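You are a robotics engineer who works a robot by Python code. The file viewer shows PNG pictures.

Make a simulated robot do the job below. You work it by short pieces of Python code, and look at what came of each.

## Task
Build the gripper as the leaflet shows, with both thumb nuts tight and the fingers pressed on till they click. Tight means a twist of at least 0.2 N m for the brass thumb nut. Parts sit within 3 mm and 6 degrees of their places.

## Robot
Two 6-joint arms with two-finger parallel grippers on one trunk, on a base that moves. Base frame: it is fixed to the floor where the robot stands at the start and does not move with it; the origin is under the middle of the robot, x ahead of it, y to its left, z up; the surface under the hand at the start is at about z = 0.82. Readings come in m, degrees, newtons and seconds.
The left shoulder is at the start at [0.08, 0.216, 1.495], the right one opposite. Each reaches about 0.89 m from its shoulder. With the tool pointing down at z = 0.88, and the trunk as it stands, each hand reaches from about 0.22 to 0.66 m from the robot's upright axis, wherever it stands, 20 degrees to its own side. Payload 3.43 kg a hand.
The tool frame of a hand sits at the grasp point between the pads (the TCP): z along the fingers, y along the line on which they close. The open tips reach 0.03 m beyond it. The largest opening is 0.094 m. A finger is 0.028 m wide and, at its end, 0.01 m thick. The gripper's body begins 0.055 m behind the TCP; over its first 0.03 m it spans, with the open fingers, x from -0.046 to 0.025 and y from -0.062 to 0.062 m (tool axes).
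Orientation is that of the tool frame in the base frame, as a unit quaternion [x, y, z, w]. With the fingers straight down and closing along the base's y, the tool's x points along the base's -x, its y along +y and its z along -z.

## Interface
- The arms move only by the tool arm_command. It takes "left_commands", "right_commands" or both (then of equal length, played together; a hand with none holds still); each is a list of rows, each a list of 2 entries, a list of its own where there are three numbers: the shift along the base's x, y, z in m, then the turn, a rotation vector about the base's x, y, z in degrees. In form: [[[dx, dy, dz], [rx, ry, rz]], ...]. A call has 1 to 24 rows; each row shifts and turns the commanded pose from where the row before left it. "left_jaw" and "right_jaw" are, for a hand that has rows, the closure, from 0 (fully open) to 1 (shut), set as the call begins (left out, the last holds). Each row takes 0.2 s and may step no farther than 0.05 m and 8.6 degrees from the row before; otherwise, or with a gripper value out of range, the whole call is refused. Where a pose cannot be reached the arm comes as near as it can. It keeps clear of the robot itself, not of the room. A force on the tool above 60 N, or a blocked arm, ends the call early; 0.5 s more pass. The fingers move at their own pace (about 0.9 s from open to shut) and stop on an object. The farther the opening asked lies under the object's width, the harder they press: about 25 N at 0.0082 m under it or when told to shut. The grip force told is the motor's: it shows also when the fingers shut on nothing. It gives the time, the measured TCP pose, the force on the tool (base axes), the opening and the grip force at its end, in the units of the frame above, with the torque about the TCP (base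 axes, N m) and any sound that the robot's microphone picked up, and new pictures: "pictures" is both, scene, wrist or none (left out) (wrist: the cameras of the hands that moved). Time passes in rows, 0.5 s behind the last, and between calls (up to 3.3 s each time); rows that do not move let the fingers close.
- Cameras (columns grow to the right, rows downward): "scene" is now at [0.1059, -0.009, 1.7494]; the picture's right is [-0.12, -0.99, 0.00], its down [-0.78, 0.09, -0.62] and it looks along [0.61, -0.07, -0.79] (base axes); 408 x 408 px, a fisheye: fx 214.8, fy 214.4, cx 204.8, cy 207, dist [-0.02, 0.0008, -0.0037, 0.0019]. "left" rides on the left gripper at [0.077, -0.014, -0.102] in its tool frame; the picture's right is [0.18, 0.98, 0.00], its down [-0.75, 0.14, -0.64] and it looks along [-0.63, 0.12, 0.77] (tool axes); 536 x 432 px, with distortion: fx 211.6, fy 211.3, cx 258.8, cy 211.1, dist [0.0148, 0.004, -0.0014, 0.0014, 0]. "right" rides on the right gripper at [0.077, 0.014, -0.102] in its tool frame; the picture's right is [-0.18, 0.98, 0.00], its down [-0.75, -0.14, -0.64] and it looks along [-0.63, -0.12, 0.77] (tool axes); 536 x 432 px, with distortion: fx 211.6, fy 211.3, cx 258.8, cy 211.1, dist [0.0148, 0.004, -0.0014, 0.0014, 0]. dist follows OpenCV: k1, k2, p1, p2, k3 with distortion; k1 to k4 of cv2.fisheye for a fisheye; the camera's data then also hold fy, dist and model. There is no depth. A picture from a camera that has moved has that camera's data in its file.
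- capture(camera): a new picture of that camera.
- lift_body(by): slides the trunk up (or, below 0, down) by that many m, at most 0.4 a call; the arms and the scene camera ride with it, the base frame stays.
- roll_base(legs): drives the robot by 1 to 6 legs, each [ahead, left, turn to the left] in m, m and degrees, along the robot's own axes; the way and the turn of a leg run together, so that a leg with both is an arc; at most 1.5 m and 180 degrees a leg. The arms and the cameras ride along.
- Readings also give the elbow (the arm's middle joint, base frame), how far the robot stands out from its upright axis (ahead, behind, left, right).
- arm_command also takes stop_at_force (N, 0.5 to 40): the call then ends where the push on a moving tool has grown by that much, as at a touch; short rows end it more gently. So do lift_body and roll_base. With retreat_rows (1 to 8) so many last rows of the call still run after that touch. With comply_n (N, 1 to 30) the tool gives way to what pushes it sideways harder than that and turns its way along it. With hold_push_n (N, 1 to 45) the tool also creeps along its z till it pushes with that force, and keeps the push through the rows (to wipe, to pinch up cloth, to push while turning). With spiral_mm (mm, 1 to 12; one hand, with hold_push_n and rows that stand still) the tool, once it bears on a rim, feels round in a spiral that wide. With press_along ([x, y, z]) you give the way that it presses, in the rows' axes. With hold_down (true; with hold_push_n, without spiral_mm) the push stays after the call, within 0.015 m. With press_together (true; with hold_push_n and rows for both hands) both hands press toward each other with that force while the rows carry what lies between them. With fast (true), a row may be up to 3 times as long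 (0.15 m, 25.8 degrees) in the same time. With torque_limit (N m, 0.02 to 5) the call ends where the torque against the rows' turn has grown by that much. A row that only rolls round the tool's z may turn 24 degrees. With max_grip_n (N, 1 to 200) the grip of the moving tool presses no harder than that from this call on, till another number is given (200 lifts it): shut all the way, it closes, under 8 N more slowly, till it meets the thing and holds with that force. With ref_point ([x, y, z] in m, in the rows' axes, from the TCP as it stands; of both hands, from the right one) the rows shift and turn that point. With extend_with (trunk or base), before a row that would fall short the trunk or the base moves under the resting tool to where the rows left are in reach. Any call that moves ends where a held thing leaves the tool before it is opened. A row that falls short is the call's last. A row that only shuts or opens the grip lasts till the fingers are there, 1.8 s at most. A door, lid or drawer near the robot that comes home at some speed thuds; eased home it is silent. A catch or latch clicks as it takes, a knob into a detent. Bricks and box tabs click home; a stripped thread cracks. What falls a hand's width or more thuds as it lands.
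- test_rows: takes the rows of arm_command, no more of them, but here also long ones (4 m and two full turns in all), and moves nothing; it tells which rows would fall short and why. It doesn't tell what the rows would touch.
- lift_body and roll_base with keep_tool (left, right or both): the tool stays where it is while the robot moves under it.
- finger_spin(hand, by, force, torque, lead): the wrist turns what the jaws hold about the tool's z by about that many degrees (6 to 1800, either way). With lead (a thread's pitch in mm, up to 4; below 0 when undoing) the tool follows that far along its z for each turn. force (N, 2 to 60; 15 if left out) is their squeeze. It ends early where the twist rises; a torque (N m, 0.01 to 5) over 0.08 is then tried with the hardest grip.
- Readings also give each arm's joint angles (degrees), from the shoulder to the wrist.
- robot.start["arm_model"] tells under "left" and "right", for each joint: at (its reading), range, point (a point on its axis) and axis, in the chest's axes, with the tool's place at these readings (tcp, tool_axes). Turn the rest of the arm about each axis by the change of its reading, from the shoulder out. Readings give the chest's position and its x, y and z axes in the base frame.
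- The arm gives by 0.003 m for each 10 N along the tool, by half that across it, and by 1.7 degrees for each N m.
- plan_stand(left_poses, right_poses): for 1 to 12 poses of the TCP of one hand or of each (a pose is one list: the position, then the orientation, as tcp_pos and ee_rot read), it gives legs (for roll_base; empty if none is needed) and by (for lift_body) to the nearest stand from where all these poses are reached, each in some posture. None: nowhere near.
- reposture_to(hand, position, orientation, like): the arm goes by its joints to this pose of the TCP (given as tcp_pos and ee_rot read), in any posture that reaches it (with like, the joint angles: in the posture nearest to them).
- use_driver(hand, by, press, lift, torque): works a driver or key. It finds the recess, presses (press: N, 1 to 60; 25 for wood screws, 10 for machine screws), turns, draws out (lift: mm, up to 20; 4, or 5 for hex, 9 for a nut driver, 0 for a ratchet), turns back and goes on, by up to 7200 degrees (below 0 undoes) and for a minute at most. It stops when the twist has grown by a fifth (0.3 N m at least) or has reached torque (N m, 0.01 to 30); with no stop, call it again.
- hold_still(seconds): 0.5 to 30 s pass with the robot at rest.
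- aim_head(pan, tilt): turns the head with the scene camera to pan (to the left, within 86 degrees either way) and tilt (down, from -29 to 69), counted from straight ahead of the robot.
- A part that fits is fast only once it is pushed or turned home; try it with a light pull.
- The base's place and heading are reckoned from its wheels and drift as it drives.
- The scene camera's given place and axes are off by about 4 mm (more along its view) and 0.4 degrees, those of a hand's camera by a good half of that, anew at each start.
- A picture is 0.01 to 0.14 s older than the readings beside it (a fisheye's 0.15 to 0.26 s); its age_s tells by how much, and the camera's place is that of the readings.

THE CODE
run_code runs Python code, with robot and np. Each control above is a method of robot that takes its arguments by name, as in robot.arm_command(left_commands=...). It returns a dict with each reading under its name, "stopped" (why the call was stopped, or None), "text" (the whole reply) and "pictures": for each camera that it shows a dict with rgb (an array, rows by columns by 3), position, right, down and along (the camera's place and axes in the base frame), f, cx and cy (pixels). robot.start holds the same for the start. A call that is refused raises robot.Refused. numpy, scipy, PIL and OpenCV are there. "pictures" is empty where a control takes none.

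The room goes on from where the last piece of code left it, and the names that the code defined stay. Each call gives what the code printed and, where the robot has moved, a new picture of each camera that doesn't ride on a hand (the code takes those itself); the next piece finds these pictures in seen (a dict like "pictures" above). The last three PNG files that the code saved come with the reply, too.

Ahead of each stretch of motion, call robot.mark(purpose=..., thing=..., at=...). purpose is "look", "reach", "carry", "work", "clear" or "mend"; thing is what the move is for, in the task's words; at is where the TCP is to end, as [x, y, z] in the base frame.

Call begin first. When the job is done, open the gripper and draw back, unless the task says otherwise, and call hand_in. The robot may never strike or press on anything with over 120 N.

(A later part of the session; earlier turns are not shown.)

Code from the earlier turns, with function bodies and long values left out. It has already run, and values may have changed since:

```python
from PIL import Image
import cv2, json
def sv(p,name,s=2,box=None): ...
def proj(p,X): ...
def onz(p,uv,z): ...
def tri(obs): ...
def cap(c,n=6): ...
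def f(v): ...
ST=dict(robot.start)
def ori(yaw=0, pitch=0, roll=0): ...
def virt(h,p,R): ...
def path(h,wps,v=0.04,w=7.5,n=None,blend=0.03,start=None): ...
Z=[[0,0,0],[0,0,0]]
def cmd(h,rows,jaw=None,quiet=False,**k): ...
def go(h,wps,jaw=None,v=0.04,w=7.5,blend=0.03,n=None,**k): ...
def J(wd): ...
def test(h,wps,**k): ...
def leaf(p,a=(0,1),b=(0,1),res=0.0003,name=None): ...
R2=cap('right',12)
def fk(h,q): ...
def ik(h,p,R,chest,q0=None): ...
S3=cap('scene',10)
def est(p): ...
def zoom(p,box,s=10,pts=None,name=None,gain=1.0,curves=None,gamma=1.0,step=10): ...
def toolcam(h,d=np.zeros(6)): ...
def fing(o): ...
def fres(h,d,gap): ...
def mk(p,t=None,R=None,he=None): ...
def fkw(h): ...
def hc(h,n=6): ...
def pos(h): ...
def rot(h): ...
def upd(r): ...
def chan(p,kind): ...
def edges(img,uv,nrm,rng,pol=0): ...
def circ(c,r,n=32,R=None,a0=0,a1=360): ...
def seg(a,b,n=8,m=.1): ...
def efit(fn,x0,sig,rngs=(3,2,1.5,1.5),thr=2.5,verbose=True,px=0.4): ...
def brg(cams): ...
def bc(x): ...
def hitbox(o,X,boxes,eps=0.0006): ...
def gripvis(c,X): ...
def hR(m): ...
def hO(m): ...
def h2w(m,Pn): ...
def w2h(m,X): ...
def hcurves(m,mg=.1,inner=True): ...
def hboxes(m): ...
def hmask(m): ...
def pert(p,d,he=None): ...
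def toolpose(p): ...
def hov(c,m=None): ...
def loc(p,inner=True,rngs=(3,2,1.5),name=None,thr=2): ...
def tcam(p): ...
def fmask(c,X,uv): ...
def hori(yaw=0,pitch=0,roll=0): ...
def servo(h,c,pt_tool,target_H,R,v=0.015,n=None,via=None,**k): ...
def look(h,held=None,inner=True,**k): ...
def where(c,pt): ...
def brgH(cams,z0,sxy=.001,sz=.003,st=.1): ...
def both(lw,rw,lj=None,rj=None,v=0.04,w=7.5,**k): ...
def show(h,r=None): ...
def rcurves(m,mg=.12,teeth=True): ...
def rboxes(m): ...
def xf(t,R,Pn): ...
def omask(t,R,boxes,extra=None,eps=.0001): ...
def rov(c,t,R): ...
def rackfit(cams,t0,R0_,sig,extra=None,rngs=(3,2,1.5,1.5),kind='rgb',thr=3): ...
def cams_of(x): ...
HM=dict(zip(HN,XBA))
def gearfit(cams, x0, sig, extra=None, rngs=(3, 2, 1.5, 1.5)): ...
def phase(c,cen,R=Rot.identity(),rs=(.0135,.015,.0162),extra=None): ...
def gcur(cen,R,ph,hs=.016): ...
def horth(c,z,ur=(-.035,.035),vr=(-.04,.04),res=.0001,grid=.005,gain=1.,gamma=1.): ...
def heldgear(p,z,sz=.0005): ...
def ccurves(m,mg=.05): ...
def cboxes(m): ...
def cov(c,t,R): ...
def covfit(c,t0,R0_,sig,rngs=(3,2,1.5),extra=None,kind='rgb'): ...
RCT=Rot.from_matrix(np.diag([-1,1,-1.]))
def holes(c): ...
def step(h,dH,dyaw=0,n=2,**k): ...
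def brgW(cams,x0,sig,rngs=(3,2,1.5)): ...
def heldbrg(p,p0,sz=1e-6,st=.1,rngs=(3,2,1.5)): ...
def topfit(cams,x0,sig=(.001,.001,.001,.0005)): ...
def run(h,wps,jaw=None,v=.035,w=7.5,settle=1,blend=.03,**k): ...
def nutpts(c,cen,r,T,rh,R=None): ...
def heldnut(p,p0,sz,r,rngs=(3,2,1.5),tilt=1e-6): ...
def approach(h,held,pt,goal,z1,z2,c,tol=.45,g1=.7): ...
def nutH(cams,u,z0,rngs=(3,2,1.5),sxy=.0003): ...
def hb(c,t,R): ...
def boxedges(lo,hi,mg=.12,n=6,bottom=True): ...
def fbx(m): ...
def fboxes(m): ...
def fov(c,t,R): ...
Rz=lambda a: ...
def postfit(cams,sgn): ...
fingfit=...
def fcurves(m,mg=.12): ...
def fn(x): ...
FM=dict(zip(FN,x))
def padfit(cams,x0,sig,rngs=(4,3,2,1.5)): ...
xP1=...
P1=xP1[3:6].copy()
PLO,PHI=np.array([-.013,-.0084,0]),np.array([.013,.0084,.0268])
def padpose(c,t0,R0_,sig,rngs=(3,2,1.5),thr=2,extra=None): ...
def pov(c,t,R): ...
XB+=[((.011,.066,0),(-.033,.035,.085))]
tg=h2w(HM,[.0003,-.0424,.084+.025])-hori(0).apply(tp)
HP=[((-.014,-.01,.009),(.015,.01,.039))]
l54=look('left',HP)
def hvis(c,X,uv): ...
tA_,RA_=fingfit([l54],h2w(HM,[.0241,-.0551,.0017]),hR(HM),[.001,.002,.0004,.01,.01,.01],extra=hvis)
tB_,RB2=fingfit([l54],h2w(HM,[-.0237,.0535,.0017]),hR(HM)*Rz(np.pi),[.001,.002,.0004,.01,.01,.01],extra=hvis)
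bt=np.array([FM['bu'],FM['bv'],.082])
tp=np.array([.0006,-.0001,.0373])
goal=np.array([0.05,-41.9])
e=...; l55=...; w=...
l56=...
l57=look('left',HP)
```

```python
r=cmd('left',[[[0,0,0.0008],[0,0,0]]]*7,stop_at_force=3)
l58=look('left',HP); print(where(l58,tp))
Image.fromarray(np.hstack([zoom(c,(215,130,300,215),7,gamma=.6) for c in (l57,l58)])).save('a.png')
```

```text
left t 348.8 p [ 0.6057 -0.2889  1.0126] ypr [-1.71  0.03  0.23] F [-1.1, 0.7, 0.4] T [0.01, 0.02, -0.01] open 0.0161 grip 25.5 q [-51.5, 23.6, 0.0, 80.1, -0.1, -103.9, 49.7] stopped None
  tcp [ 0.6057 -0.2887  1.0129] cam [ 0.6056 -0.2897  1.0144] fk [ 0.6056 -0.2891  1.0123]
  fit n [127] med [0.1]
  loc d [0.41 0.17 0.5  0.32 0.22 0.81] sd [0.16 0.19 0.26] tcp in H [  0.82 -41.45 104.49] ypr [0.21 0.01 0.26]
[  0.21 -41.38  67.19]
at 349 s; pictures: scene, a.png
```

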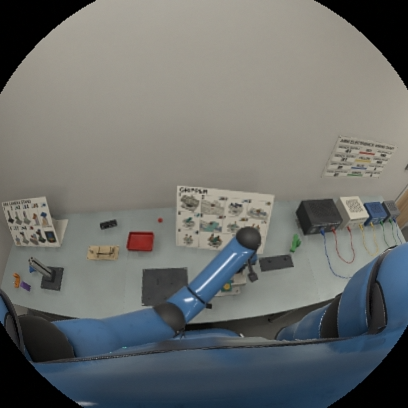

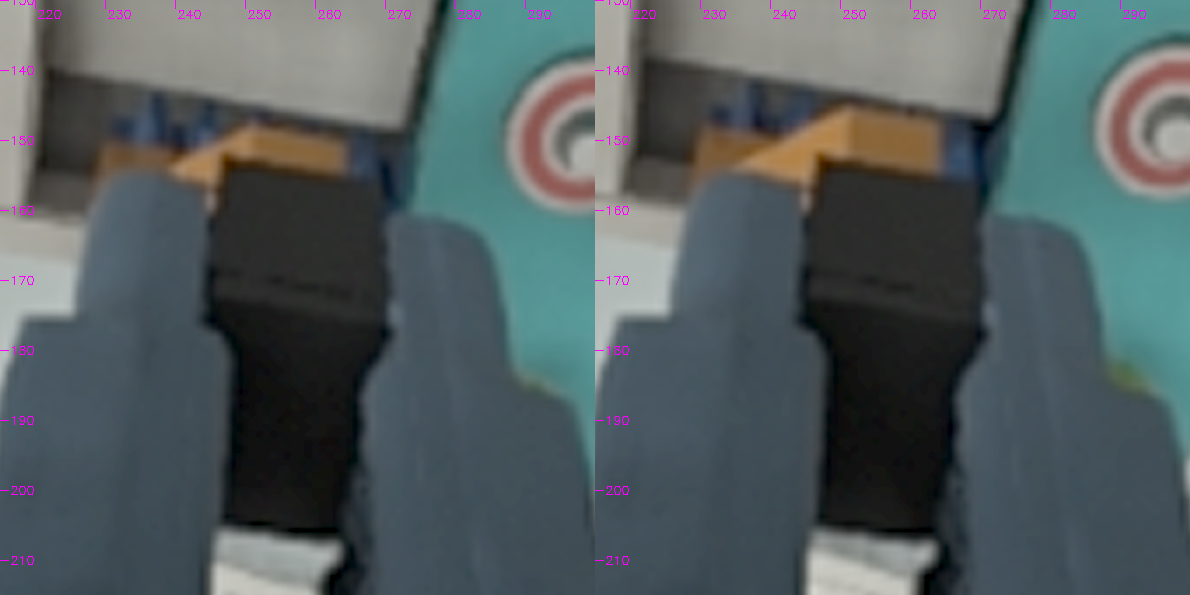

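```python
cams=[l54,l55,l56,l58]
tB_,RB2=fingfit(cams,h2w(HM,[-.024,.0532,.0017]),hR(HM)*Rz(np.pi),[.001,.002,.0004,.01,.01,.01],extra=hvis); print(w2h(HM,tB_)*1000)
ims=[]
for c in (l56,):
    cur=[]
    for z,ins in ((.084,.001),):
        q=np.array([[-1,-1],[1,-1],[1,1],[-1,1],[-1,-1]])*[.01-ins,.005-ins]+[FM['bu'],FM['bv']]
        cur.append(proj(c,tB_+RB2.apply(np.c_[q,np.full(5,z)])))
    ims+=[zoom(c,(335,160,390,222),11,gamma=.8),zoom(c,(335,160,390,222),11,gamma=.8,curves=cur)]
Image.fromarray(np.hstack(ims)).save('a.png')
# leaflet's final picture (b.png of before: a from .35, b from .32, 0.09 mm a pixel)
pts=[((-.0594,.0693,-.0802),(146,795)),((-.0594,-.0693,-.0802),(680,953)),((.0594,-.0693,-.0802),(882,655)),((-.0372,.0851,0),(133,468)),((-.0372,-.0851,0),(775,660)),((.0372,-.0851,0),(900,482)),((.0372,.0851,0),(265,286)),((0,0,.0104),(516,440)),((-.062,.021,.007),(331,587)),((-.062,-.021,.007),(490,632))]
X=np.array([p[0] for p in pts]); U=np.array([p[1] for p in pts],float)
A,res_,_,_=np.linalg.lstsq(np.c_[X,np.ones(len(X))],U,rcond=None); print(np.c_[X,np.ones(len(X))]@A-U, A/1000)
im=leaf(R2,(0.35,0.56),(0.03,0.32),res=0.00009); im=np.clip((im/255.)**.7*255,0,255).astype(np.uint8)
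pr=lambda P_:(np.c_[P_,np.ones(len(P_))]@A)
for s_ in (1,-1):
    for k in boxedges(PLO+[0,s_*.0423,.062],PHI+[0,s_*.0423,.062],0): cv2.polylines(im,[np.round(pr(k[:,:3])).astype(np.int32)],False,(255,255,0),1)
    cv2.polylines(im,[np.round(pr(circ((s_*.048,0,.022),.0125,32)[:,:3])).astype(np.int32)],True,(255,0,255),1)
    R_=Rz(0 if s_<0 else np.pi)
    for k in fcurves(FM,0)[:12]: cv2.polylines(im,[np.round(pr(R_.apply(k[:,:3]+[.024,-.055,.0017]))).astype(np.int32)],False,(0,255,255),1)
Image.fromarray(im).save('b.png')
```

```text
fit n [131, 127, 122, 124] med [0.15, 0.19, 0.21, 0.21]
  finger at [ 584.2  -193.65  910.22] rot [ 0.02 -0.03 -0.25] sd [0.06 0.11 0.2 ] [0.09 0.08 0.16]
[-24.0965  53.1194   1.2384]
[[ 5.5761 -0.3393]
 [-4.8117 -0.8195]
 [-0.5464  1.0434]
 [-1.2729  2.6274]
 [-0.2802  4.0609]
 [ 3.8961 -3.3988]
 [-4.0966 -0.8322]
 [ 1.9798  2.0997]
 [-0.0573 -3.5875]
 [-0.3869 -0.8542]] [[ 1.7362 -2.4927]
 [-3.7779 -1.1365]
 [ 0.0162 -3.1264]
 [ 0.5178  0.4746]]
at 349 s; pictures: a.png, b.png
```

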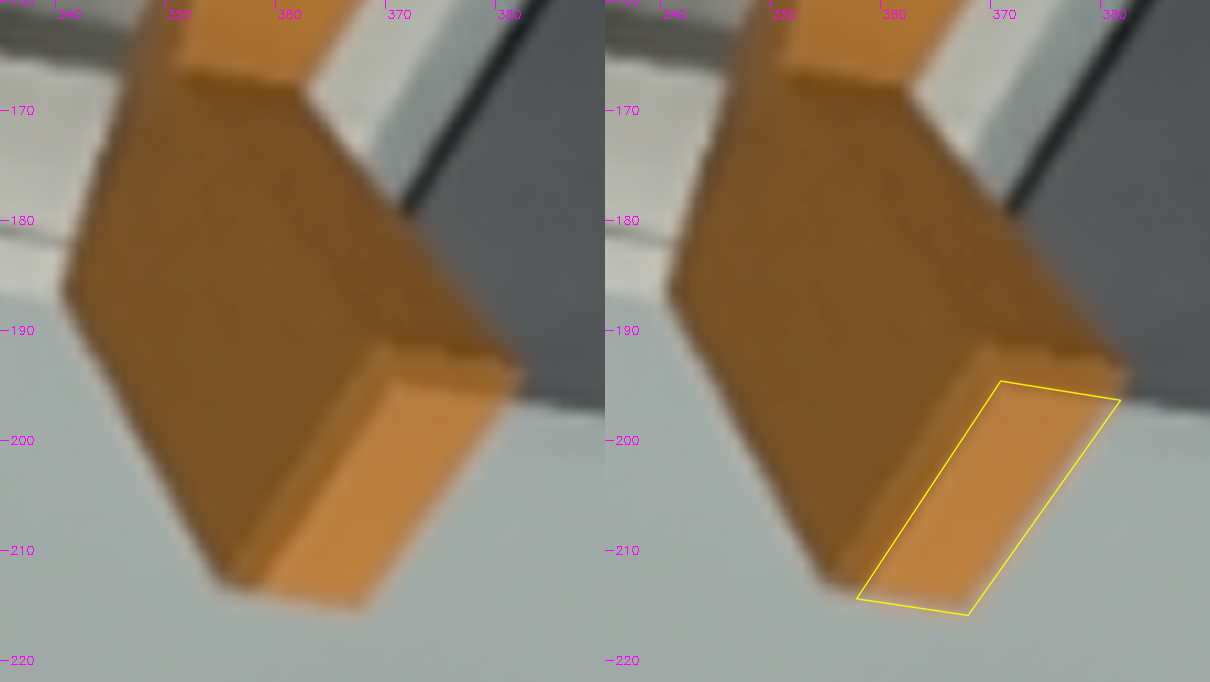

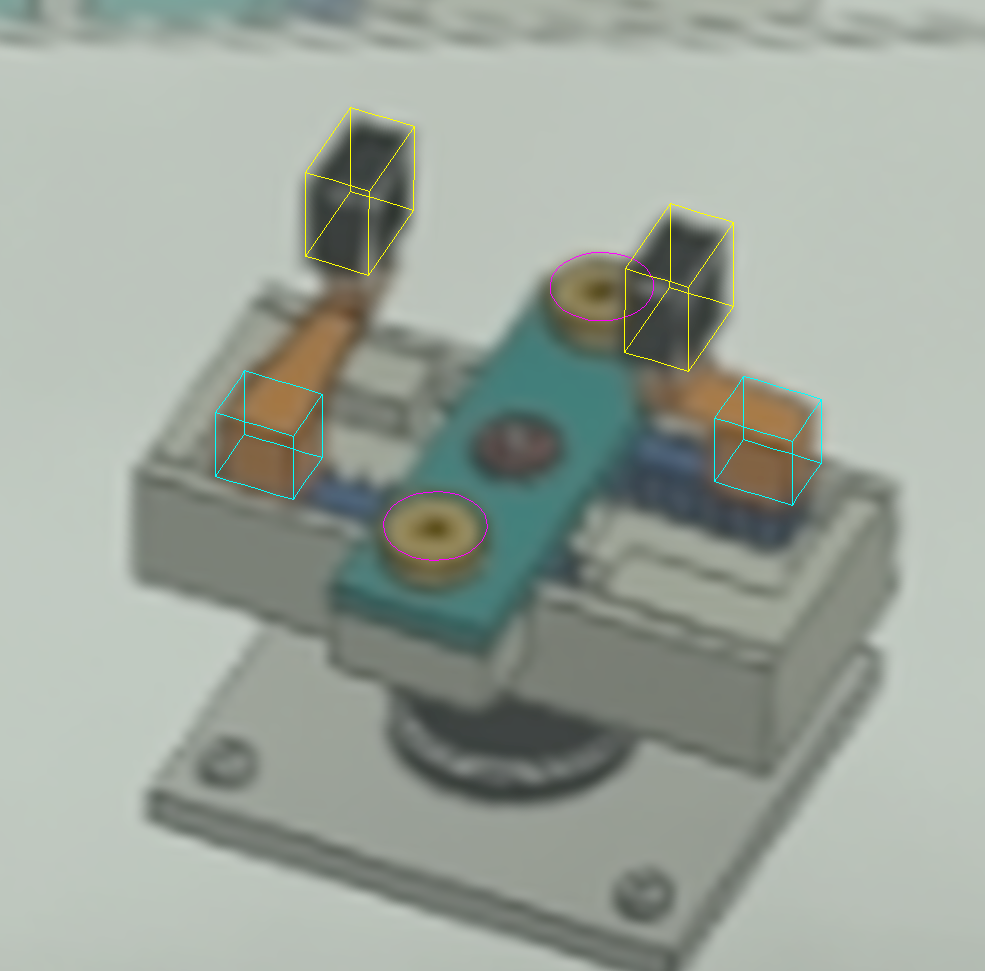

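```python
r=cmd('left',[[[0,-0.0005,-0.0012],[0,0,0]]]*2+[[[0,0,-0.001],[0,0,0]]]*9,stop_at_force=8)
l59=look('left',HP); print(where(l59,tp))
assert where(l59,tp)[2]<63
p=pos('left')
robot.mark(purpose='clear',thing='finger pad',at=(p+[0,0,.035]).tolist())
cmd('left',[Z,Z,Z,[[0,0,.008],[0,0,0]],[[0,0,.014],[0,0,0]],[[0,0,.012],[0,0,0]]],jaw=J(0.042))
l60=look('left')
t_,R_=padpose([l60],h2w(HM,[0,-.0423,.0618]),hR(HM),[.001,.002,.002,.02,.02,.02]); print('pad A in H',w2h(HM,t_)*1000)
zoom(l60,(190,70,400,230),5,gamma=.7,name='a.png',step=20,curves=pov(l60,t_,R_))
robot.mark(purpose='reach',thing='finger pad',at=[P1[0],P1[1],0.859])
yp=np.degrees(xP1[6])-90
run('left',[((0.53,-0.255,1.02),ori(-8)),((P1[0],P1[1],0.97),ori(yp)),((P1[0],P1[1],0.90),None)],v=.035)
L61=hc('left'); l61=mk(L61)
x=padfit([l61],xP1[:7],[.0002,.0002,.0003,.003,.003,.001,.05]); P1=x[3:6]+x[7:10]; yp=np.degrees(x[6])-90
sv(L61,'b.png',2,(0,0,536,300))
S7=cap('scene'); zoom(S7,(170,240,260,330),9,gamma=.8,curves=hb(S7,pos('left'),rot('left')),name='c.png')
```

```text
left t 351.3 p [ 0.6054 -0.2899  1.0077] ypr [-1.71  0.02  0.23] F [-0.1, 0.7, 1.4] T [0.03, 0.02, -0.04] open 0.0161 grip 25.2 q [-51.6, 23.7, 0.0, 79.1, -0.1, -103.0, 49.8] stopped stopped in row 10 (left hand): the force on the tool changed by as much as was asked; the commanded pose now lies on the row's line, as far along as the tool got
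  tcp [ 0.6052 -0.2893  1.0079] cam [ 0.6064 -0.29    1.0089] fk [ 0.6056 -0.2905  1.0076]
  fit n [125] med [0.11]
  loc d [ 0.04 -0.15  0.23  0.87  1.51 -0.  ] sd [0.16 0.18 0.25] tcp in H [  0.58 -42.69  99.22] ypr [0.18 0.09 0.28]
[ -0.08 -42.61  61.92]
left t 353.6 p [ 0.605  -0.2899  1.0418] ypr [-1.71 -0.01  0.2 ] F [-0.4, -1.2, -0.2] T [-0.02, 0.02, -0.01] open 0.042 grip 0.1 q [-51.6, 24.4, 0.0, 84.2, -0.1, -108.7, 49.8] stopped None
  tcp [ 0.6048 -0.29    1.0419] cam [ 0.6041 -0.2897  1.0417] fk [ 0.6052 -0.2899  1.0418]
  fit n [125] med [0.12]
  loc d [-0.07  0.34  0.45  1.12  0.6   0.13] sd [0.21 0.23 0.3 ] tcp in H [ -0.45 -42.05 133.24] ypr [0.18 0.   0.26]
  fit n [72] med [0.08]
  pad at [ 604.56 -289.41  972.62] [ 1.   -0.7   0.47] sd [0.3  0.09 0.66] [0.29 0.53 0.28]
pad A in H [ -0.6376 -41.9364  63.6409]
left t 355.8 p [ 0.5056 -0.1713  0.8988] ypr [-14.56   0.06  -0.23] F [-0.4, -0.6, -0.2] T [-0.02, -0.01, 0.02] open 0.042 grip 0.0 q [-52.0, -2.4, 0.0, 94.1, 0.3, -91.5, 37.4] stopped None
  tcp [ 0.5053 -0.1717  0.8985] cam [ 0.505  -0.1711  0.901 ] fk [ 0.5058 -0.171   0.8991]
  fit n [48] med [0.09]
  pad [  13.1484    8.4631   26.8149  506.1053 -171.9072  820.4086] 74.75576472596451
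at 356 s; pictures: scene, a.png, b.png, c.png
```

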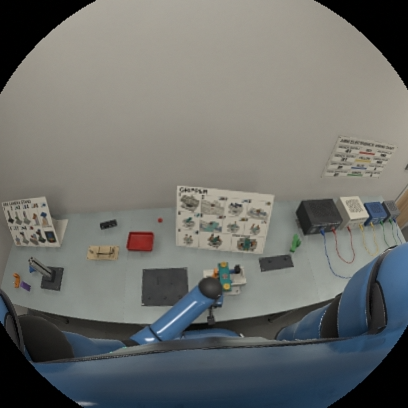

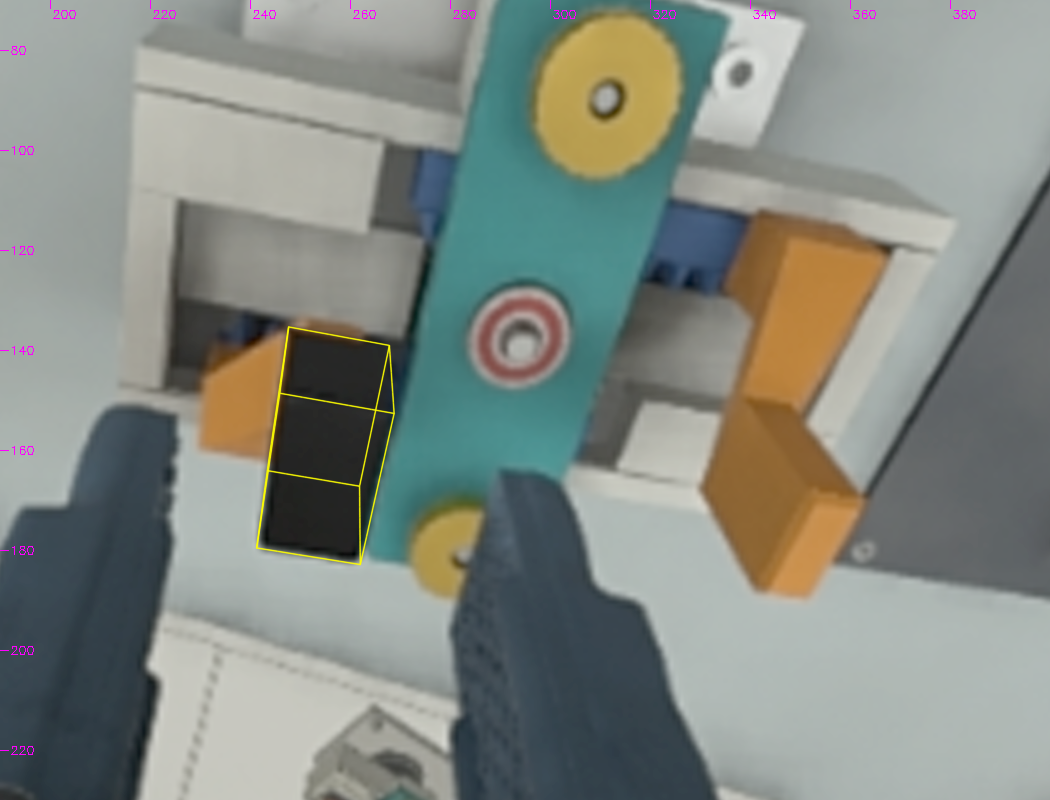

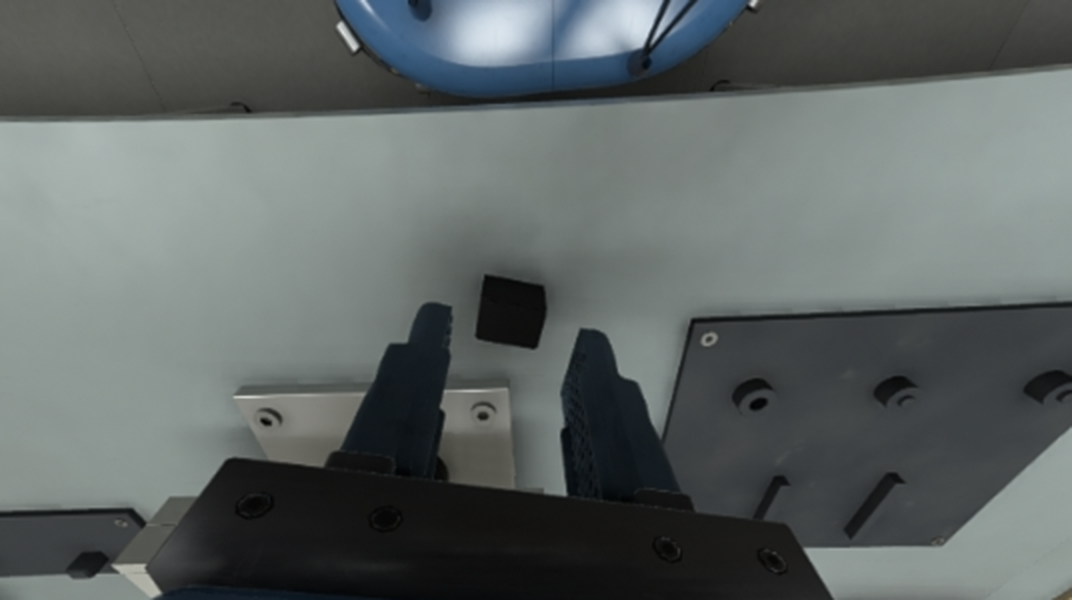

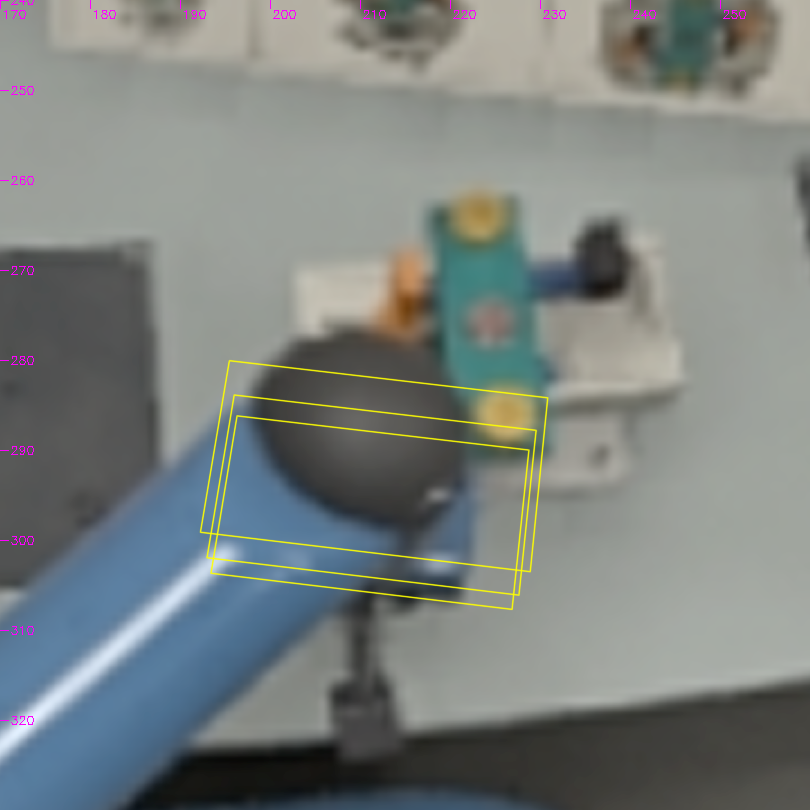

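```python
PLO,PHI=np.array([-.0131,-.00845,0]),np.array([.0131,.00845,.0269])
run('left',[((P1[0],P1[1],.882),ori(yp)),((P1[0],P1[1],.8575),None)],v=.014,blend=.008,settle=0)
cmd('left',[Z],jaw=1)
L62=hc('left'); l62=mk(L62); t0=l62['R'].inv().apply(P1-l62['t']); print(t0); t0[1]=0
RPT=RCT*Rz(np.pi/2)
tp,Rp=padpose([tcam(L62)],t0,RPT,[.002,.0003,.0007,.003,.01,.003])
assert .023<ST['left_opening']<.028
robot.mark(purpose='carry',thing='finger pad',at=h2w(HM,[0,.042,.099]).tolist())
tg=h2w(HM,[-.0002,.0402,.0855+.012])-hori(-90).apply(tp); print(tg)
p=pos('left')
run('left',[(p+[0,0,.11],None),((0.515,-0.175,1.025),ori(-50)),((0.56,-0.19,1.041),ori(-80)),(tg,hori(-90))],v=.035,blend=.02)
HP=[((-.010,-.015,.009),(.011,.015,.039))]
XB+=[((-.015,-.052,.06),(.015,-.033,.09))]
l63=look('left',HP)
padpose([tcam(l63)],tp,RPT,[.002,.0003,.0007,.003,.01,.003])
tB_,RB2=fingfit([l63],h2w(HM,[-.024,.0533,.0015]),hR(HM)*Rz(np.pi),[.001,.002,.0004,.01,.01,.01],extra=hvis)
bt=np.array([FM['bu'],FM['bv'],.082]); print('B',w2h(HM,tB_)*1000,w2h(HM,tB_+RB2.apply(bt))*1000,where(l63,tp))
t2,R2_=fingfit([l60],h2w(HM,[-.024,.0533,.0015]),hR(HM)*Rz(np.pi),[.001,.002,.0004,.01,.01,.01],extra=hvis); print('B before',w2h(HM,t2)*1000,w2h(HM,t2+R2_.apply(bt))*1000)
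zoom(l63,(170,70,340,220),6,gamma=.7,name='a.png',curves=fov(l63,tB_,RB2)+pov(tcam(l63),tp,Rp),step=20)
```

```text
left t 357.0 p [ 0.5064 -0.1724  0.8581] ypr [-15.53   0.11   0.16] F [-0.1, 0.0, -0.3] T [0.02, -0.02, 0.02] open 0.042 grip 0.0 q [-52.2, -0.9, 0.0, 85.0, -0.1, -84.3, 36.6] stopped None
left t 358.0 p [ 0.5066 -0.1727  0.8577] ypr [-15.53   0.11   0.16] F [-0.1, -0.8, -0.3] T [-0.01, 0.0, -0.02] open 0.0262 grip 25.4 q [-52.2, -0.8, 0.0, 84.8, -0.1, -84.2, 36.6] stopped None
   extra {'left_mean force': [0.0, 0.1, -0.05], 'right_mean force': [0.28, -0.07, -0.03]}
  tcp [ 0.5059 -0.1729  0.8579] cam [ 0.5068 -0.1721  0.8568] fk [ 0.5073 -0.1725  0.8574]
[0.0008 0.0002 0.0369]
  fit n [35] med [0.09]
  pad at [ 0.92 -0.08 36.44] [-0.02  0.18  0.  ] sd [0.25 0.1  0.4 ] [0.17 0.46 0.17]
[ 0.6077 -0.2083  1.0429]
left t 361.6 p [ 0.6079 -0.2068  1.0433] ypr [-91.65  -0.19  -0.09] F [0.2, -0.1, -0.2] T [0.01, 0.03, -0.02] open 0.0262 grip 24.8 q [-44.3, 15.2, 0.0, 98.3, 0.2, -113.4, -47.3] stopped None
  tcp [ 0.6072 -0.2069  1.0434] cam [ 0.6067 -0.2077  1.0442] fk [ 0.6087 -0.2066  1.0432]
  fit n [64] med [0.09]
  loc d [ 0.19  0.35  0.7   0.23  1.05 -0.28] sd [0.27 0.26 0.5 ] tcp in H [  0.11  40.93 135.22] ypr [-89.81  -0.21  -0.09]
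  fit n [36] med [0.15]
  pad at [ 0.94 -0.17 36.39] [-0.01 -0.03 -0.03] sd [0.27 0.11 0.42] [0.17 0.43 0.17]
  fit n [84] med [0.18]
  finger at [ 584.39 -193.49  910.51] rot [-0.01  0.05 -0.  ] sd [0.13 0.18 0.37] [0.35 0.2  0.37]
B [-23.9072  53.2809   1.5282] [-0.0307 40.4774 83.545 ] [-0.03 41.72 98.78]
  fit n [131] med [0.18]
  finger at [ 584.17 -193.44  910.45] rot [-0.25 -0.   -0.25] sd [0.12 0.19 0.34] [0.17 0.15 0.3 ]
B before [-24.1307  53.3199   1.4664] [-0.2422 40.071  83.4089]
at 362 s; pictures: scene, a.png
```

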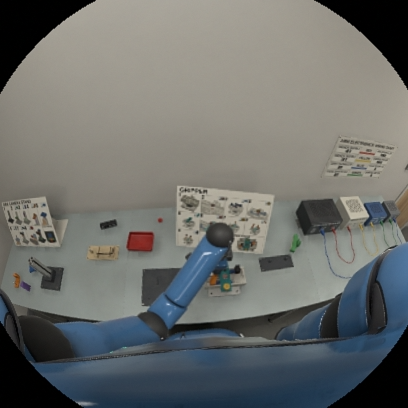

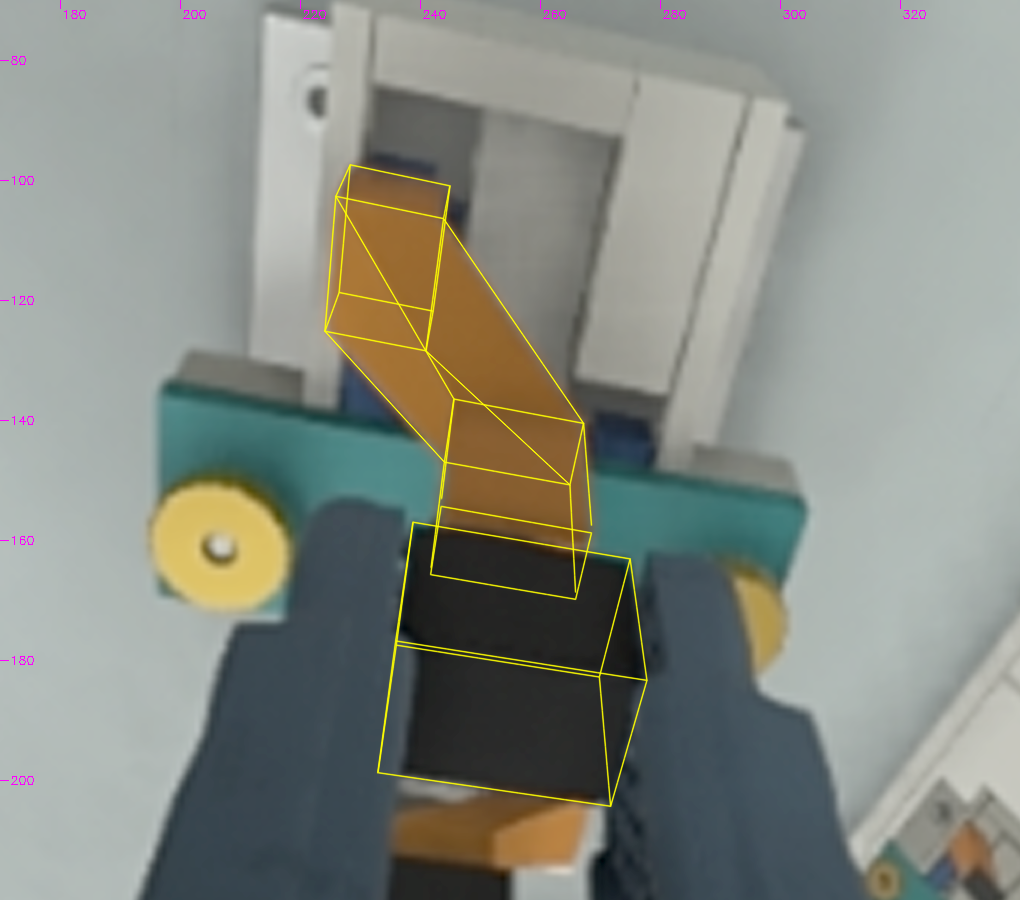

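```python
l64,e=approach('left',HP,tp,[-.1,40.3],89,87.3,l63,g1=.8)
if np.linalg.norm(e)<0.9:
    robot.mark(purpose='work',thing='finger pad',at=h2w(HM,[0,.041,.098]).tolist())
    r=cmd('left',[[hR(HM).apply([*(e*.0006),-.001]).tolist(),[0,0,0]]]+[[[0,0,-0.001],[0,0,0]]]*5+[[[0,0,-0.0018],[0,0,0]]]*6+[[[0,0.0004,-0.0018],[0,0,0]]]*4+[[[0,0,-0.0012],[0,0,0]]]*8,stop_at_force=8)
    l65=look('left',HP); print(where(l65,tp))
    padpose([tcam(l65)],tp,RPT,[.002,.0003,.0007,.003,.01,.003])
    tB_,RB2=fingfit([l65],h2w(HM,[-.024,.0543,.0015]),hR(HM)*Rz(np.pi),[.001,.002,.0004,.01,.01,.01],extra=hvis); print('B',w2h(HM,tB_)*1000)
    zoom(l65,(170,70,340,220),5,gamma=.7,name='a.png',step=20)
```

```text
left t 362.7 p [ 0.6086 -0.2094  1.0335] ypr [-91.61  -0.21  -0.15] F [0.3, 0.4, 0.9] T [0.0, 0.0, -0.01] open 0.0262 grip 24.7 q [-44.5, 14.9, 0.0, 96.9, 0.2, -111.7, -47.1] stopped None
  tcp [ 0.6084 -0.21    1.0338] cam [ 0.6081 -0.2101  1.0336] fk [ 0.6087 -0.2088  1.0331]
  fit n [66] med [0.12]
  loc d [-0.27  0.68  0.58  0.72  0.94 -0.25] sd [0.25 0.25 0.46] tcp in H [  0.39  38.82 125.01] ypr [-89.75  -0.19  -0.15]
[ 0.22 39.61 88.58]
left t 363.1 p [ 0.6088 -0.2071  1.0319] ypr [-91.61  -0.22  -0.14] F [-0.3, -0.5, -0.5] T [0.03, 0.02, 0.01] open 0.0262 grip 25.4 q [-44.4, 14.8, 0.0, 96.8, 0.2, -111.5, -47.2] stopped None
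  tcp [ 0.6087 -0.2063  1.032 ] cam [ 0.6086 -0.2083  1.0331] fk [ 0.609  -0.208   1.0319]
  fit n [65] med [0.12]
  loc d [-0.26 -0.01  0.71  0.19  0.97 -0.26] sd [0.26 0.24 0.47] tcp in H [  0.7   39.9  123.95] ypr [-89.72  -0.25  -0.14]
[ 0.54 40.67 87.51]
left t 367.9 p [ 0.6078 -0.207   1.0076] ypr [-91.65  -0.22  -0.15] F [0.5, -0.6, 0.6] T [-0.02, 0.02, 0.01] open 0.0262 grip 25.1 q [-44.4, 13.8, 0.0, 93.7, 0.2, -107.4, -47.3] stopped stopped in row 22 (left hand): the force on the tool changed by as much as was asked; the commanded pose now lies on the row's line, as far along as the tool got
  tcp [ 0.6072 -0.2068  1.0079] cam [ 0.608  -0.2067  1.0079] fk [ 0.6085 -0.2073  1.0072]
  fit n [66] med [0.25]
  loc d [-0.4  -0.1  -1.67 -0.12  0.98 -0.53] sd [0.23 0.21 0.47] tcp in H [-0.24 40.4  96.9 ] ypr [-89.83  -0.24  -0.15]
[-0.42 41.17 60.46]
  fit n [37] med [0.11]
  pad at [ 0.81 -0.16 36.48] [-0.02  0.06 -0.01] sd [0.25 0.11 0.41] [0.17 0.42 0.17]
  fit n [54] med [0.18]
  finger at [ 583.77 -193.14  910.27] rot [-0.17 -0.28  0.07] sd [0.15 0.18 0.38] [0.39 0.39 0.38]
B [-24.5445  53.6135   1.2839]
at 368 s; pictures: scene, a.png
```

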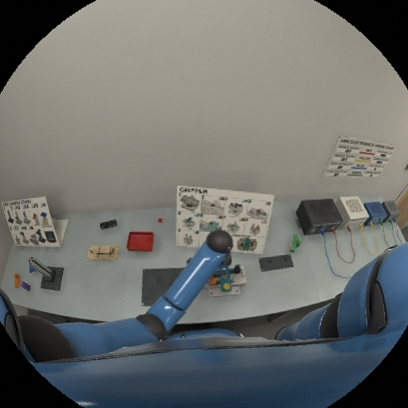

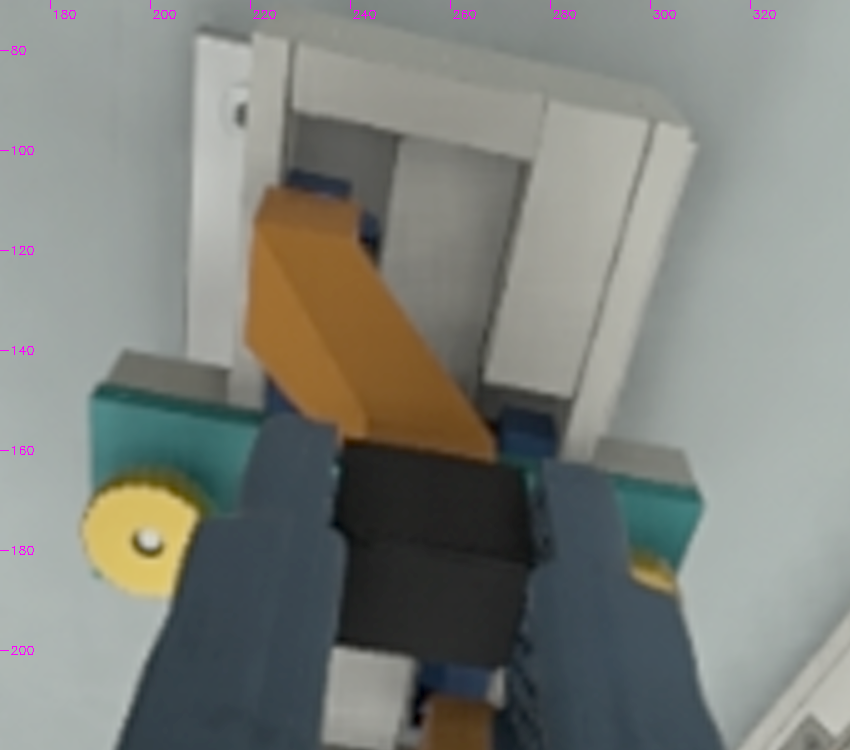

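```python
cmd('left',[[[0,0.0011,0.0002],[0,0,0]]])
p=pos('left')
robot.mark(purpose='clear',thing='gripper',at=[0.62,-0.07,1.06])
cmd('left',[Z,Z,Z,[[0,0.002,.008],[0,0,0]],[[0,0.004,.014],[0,0,0]],[[0,0.008,.012],[0,0,0]]],jaw=0)
l66=look('left')
XB+=[((-.015,.052,.06),(.015,.033,.09))]
run('left',[((0.62,-0.07,1.06),ori(-92,25))],v=.035)
l67=look('left')
for c in ([l66],[l67],[l66,l67]):
    t_,R_=fingfit(c,h2w(HM,[-.024,.0543,.0015]),hR(HM)*Rz(np.pi),[.001,.002,.001,.01,.01,.01],extra=hvis,part=1); print('B',w2h(HM,t_)*1000)
    t_,R_=padpose(c,h2w(HM,[0,.042,.0618]),hR(HM),[.001,.002,.002,.02,.02,.02]); print('pad B',w2h(HM,t_)*1000)
    t_,R_=padpose(c,h2w(HM,[0,-.0423,.0618]),hR(HM),[.001,.002,.002,.02,.02,.02]); print('pad A',w2h(HM,t_)*1000)
Image.fromarray(zoom(l66,(150,60,370,240),5,gamma=.75,step=1000)[::-1,::-1].copy()).save('a.png')
Image.fromarray(zoom(l67,(150,60,370,240),5,gamma=.75,step=1000)[::-1,::-1].copy()).save('b.png')
S8=cap('scene',10)
Image.fromarray(np.vstack([zoom(S3,(0,170,408,340),3.5,step=1000),zoom(S8,(0,170,408,340),3.5,step=1000)])).save('c.png')
```

```text
left t 368.5 p [ 0.6072 -0.2065  1.0076] ypr [-91.62  -0.25  -0.18] F [0.7, 0.3, 0.8] T [0.01, 0.03, 0.0] open 0.0262 grip 25.2 q [-44.3, 13.6, 0.0, 94.0, 0.3, -107.5, -47.3] stopped None
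left t 371.0 p [ 0.6059 -0.1918  1.0433] ypr [-91.59  -0.3   -0.13] F [-0.5, 0.2, 0.8] T [0.01, 0.02, 0.03] open 0.0942 grip 0.0 q [-43.0, 13.4, 0.0, 100.8, 0.3, -114.1, -48.5] stopped None
  tcp [ 0.6049 -0.1918  1.0438] cam [ 0.6065 -0.1925  1.0439] fk [ 0.6069 -0.1918  1.0428]
  fit n [97] med [0.13]
  loc d [0.27 0.46 0.29 0.32 1.29 0.74] sd [0.25 0.25 0.41] tcp in H [ -1.82  55.98 134.65] ypr [-89.66  -0.28  -0.18]
left t 372.6 p [ 0.6222 -0.0704  1.0591] ypr [-92.26 -25.06   0.12] F [0.3, -0.1, -0.2] T [0.0, 0.03, -0.02] open 0.0942 grip 0.0 q [-14.0, 0.4, 0.0, 116.7, 26.1, -109.5, -67.8] stopped None
  tcp [ 0.6217 -0.0703  1.0591] cam [ 0.6217 -0.0713  1.0591] fk [ 0.6227 -0.0705  1.0591]
  fit n [123] med [0.18]
  loc d [ 0.16  0.65 -0.49 -1.95  2.1  -0.97] sd [0.33 0.5  0.44] tcp in H [ 10.04 177.98 149.66] ypr [-90.37 -25.19   0.  ]
  fit n [37] med [0.14]
  finger at [ 583.94 -192.96  909.85] rot [ 0.24 -0.34  0.39] sd [0.17 0.31 0.93] [0.46 0.48 0.5 ]
B [-24.3745  53.7967   0.8691]
  fit n [78] med [0.08]
  pad at [ 607.47 -205.32  971.84] [-0.23  0.07  0.44] sd [0.09 0.29 0.54] [0.5  0.29 0.39]
pad B [-0.4607 42.2118 62.8561]
  fit n [0] med [None]
  pad at [ 605.19 -289.8   970.78] [0. 0. 0.] sd [1. 2. 2.] [1.15 1.15 1.15]
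pad A [ -0.  -42.3  61.8]
  fit n [43] med [0.2]
  finger at [ 584.2  -191.6   910.58] rot [-0.09 -0.04 -0.29] sd [0.18 0.96 0.82] [0.53 0.51 0.49]
B [-24.1669  55.1677   1.6017]
  fit n [60] med [0.08]
  pad at [ 607.59 -204.89  970.54] [0.01 0.38 0.38] sd [0.25 1.06 0.6 ] [0.76 0.6  0.87]
pad B [-0.3548 42.6368 61.5565]
  fit n [20] med [0.15]
  pad at [ 605.5  -288.49  967.06] [-0.16  0.33 -0.09] sd [0.3  1.71 0.86] [1.14 1.04 1.13]
pad A [  0.2732 -40.9825  58.0775]
  fit n [37, 43] med [0.17, 0.2]
  finger at [ 583.96 -193.02  909.53] rot [ 0.17 -0.23  0.18] sd [0.12 0.2  0.35] [0.44 0.42 0.44]
B [-24.3542  53.7366   0.5433]
  fit n [78, 60] med [0.15, 0.11]
  pad at [ 607.47 -206.15  970.04] [0.07 0.4  0.32] sd [0.09 0.18 0.22] [0.45 0.27 0.38]
pad B [-0.4322 41.3784 61.0528]
  fit n [0, 20] med [None, 0.15]
  pad at [ 605.5  -288.49  967.06] [-0.16  0.33 -0.09] sd [0.3  1.71 0.86] [1.14 1.04 1.13]
pad A [  0.2732 -40.9825  58.0775]
at 373 s; pictures: scene, a.png, b.png, c.png
```

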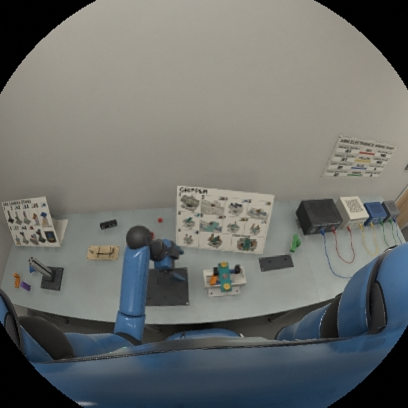

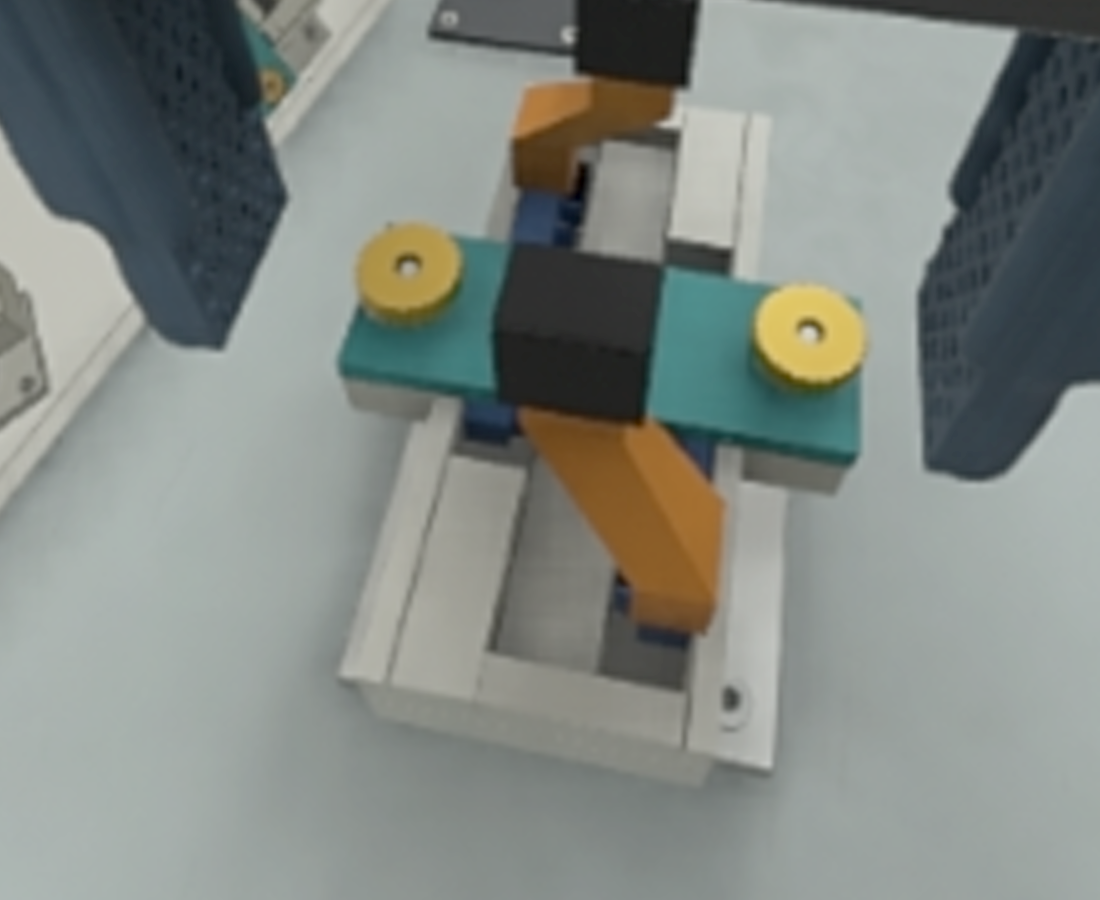

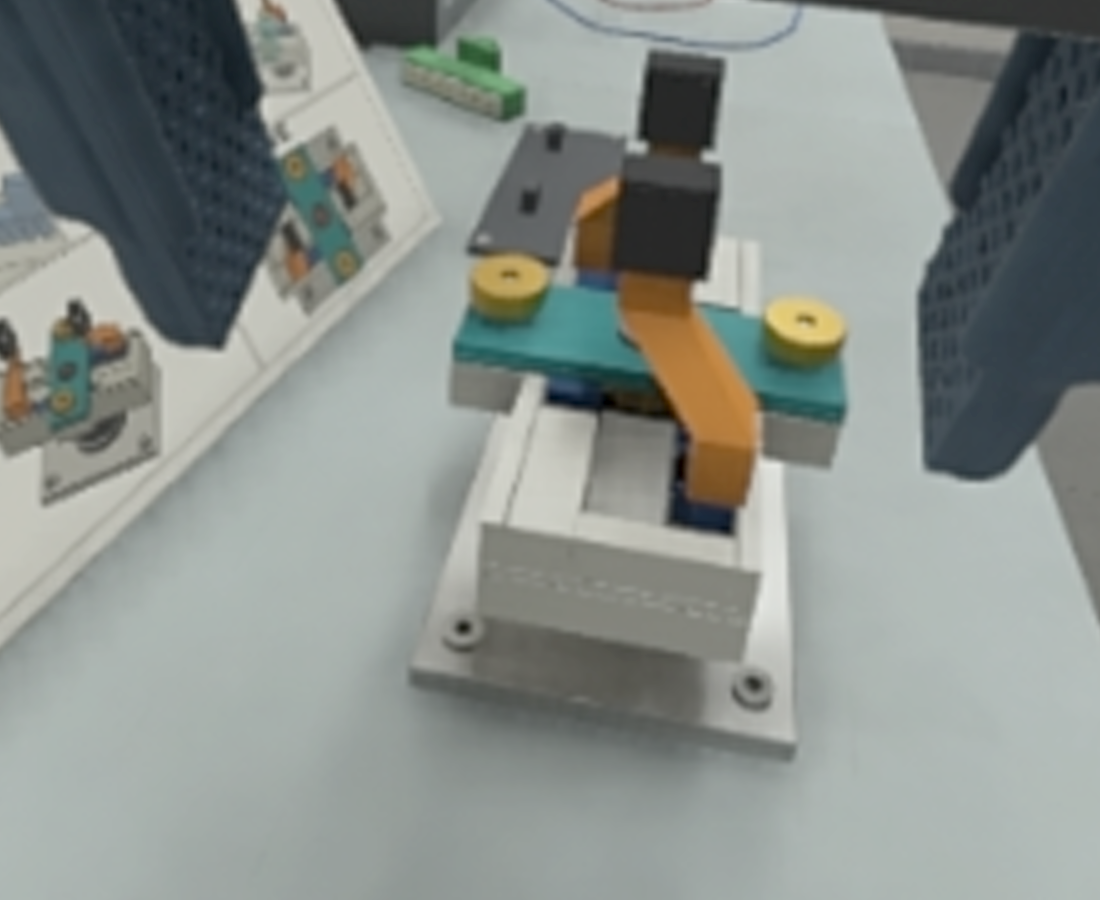

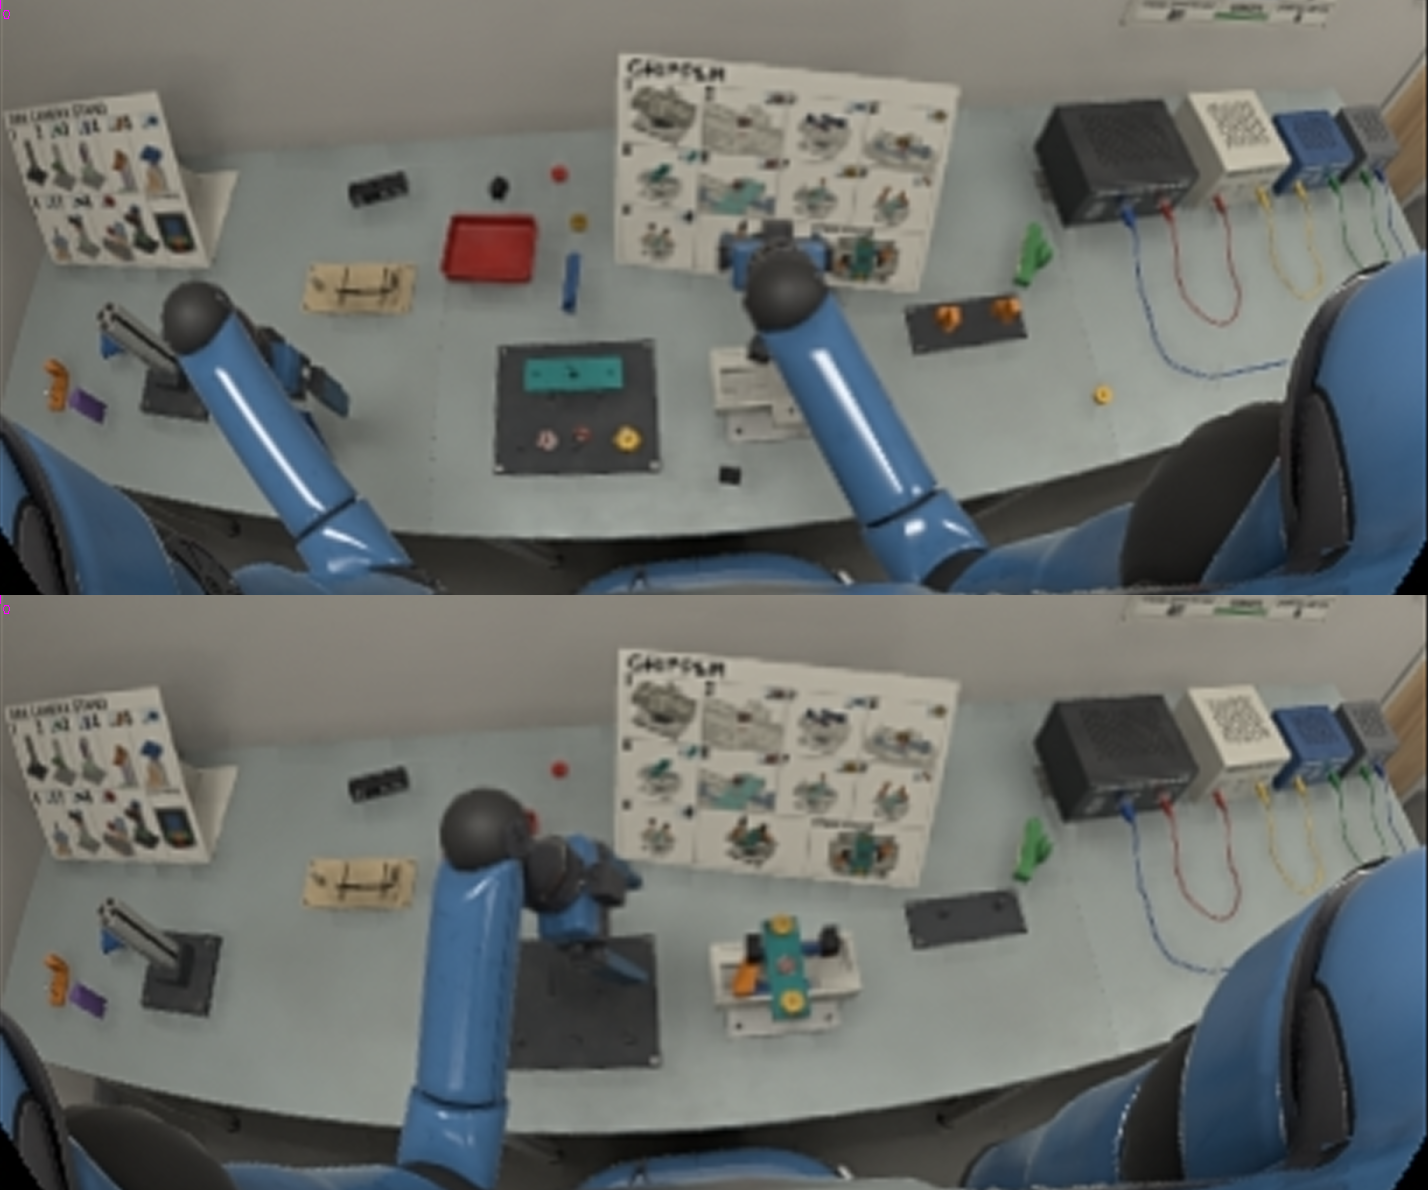

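```python
_f=fmask
def fmask(c,X,uv): return uv[:,1]<234
t_,R_=padpose([l66,l67],h2w(HM,[0,-.0423,.0612]),hR(HM),[.001,.002,.002,.01,.01,.02],rngs=(2,1.5,1.5),thr=6); print('pad A',w2h(HM,t_)*1000)
tA_,RA_=fingfit([l66],h2w(HM,[.024,-.055,.0012]),hR(HM),[.001,.002,.0005,.01,.01,.01],part=1,rngs=(2,1.5)); print('finger A',w2h(HM,tA_)*1000)
nutH([l66,l67],-.048,.022); nutH([l66,l67],.048,.022)
fmask=_f
Image.fromarray(np.hstack([zoom(c,(215,180,285,240),9,gamma=.7,curves=pov(c,t_,R_)+fov(c,tA_,RA_)[:12]) for c in (l66,l67)])).save('a.png')
```

```text
fit n [29, 56] med [0.11, 0.08]
  pad at [ 605.82 -289.63  970.  ] [ 0.1  -0.37 -0.12] sd [0.13 0.42 0.3 ] [0.52 0.36 0.7 ]
pad A [  0.6267 -42.1139  61.0172]
  fit n [34] med [0.12]
  finger at [ 628.92 -302.43  910.2 ] rot [0.   0.09 0.13] sd [0.18 0.48 0.49] [0.57 0.5  0.52]
finger A [ 24.1345 -54.1568   1.2156]
  fit n [56, 72] med [0.14, 0.14]
  nut top in H [-48.2   -0.22  21.98] [0.09 0.19 0.2 ]
  fit n [68, 76] med [0.15, 0.24]
  nut top in H [47.92 -0.11 22.06] [0.1  0.19 0.21]
at 373 s; pictures: a.png
```

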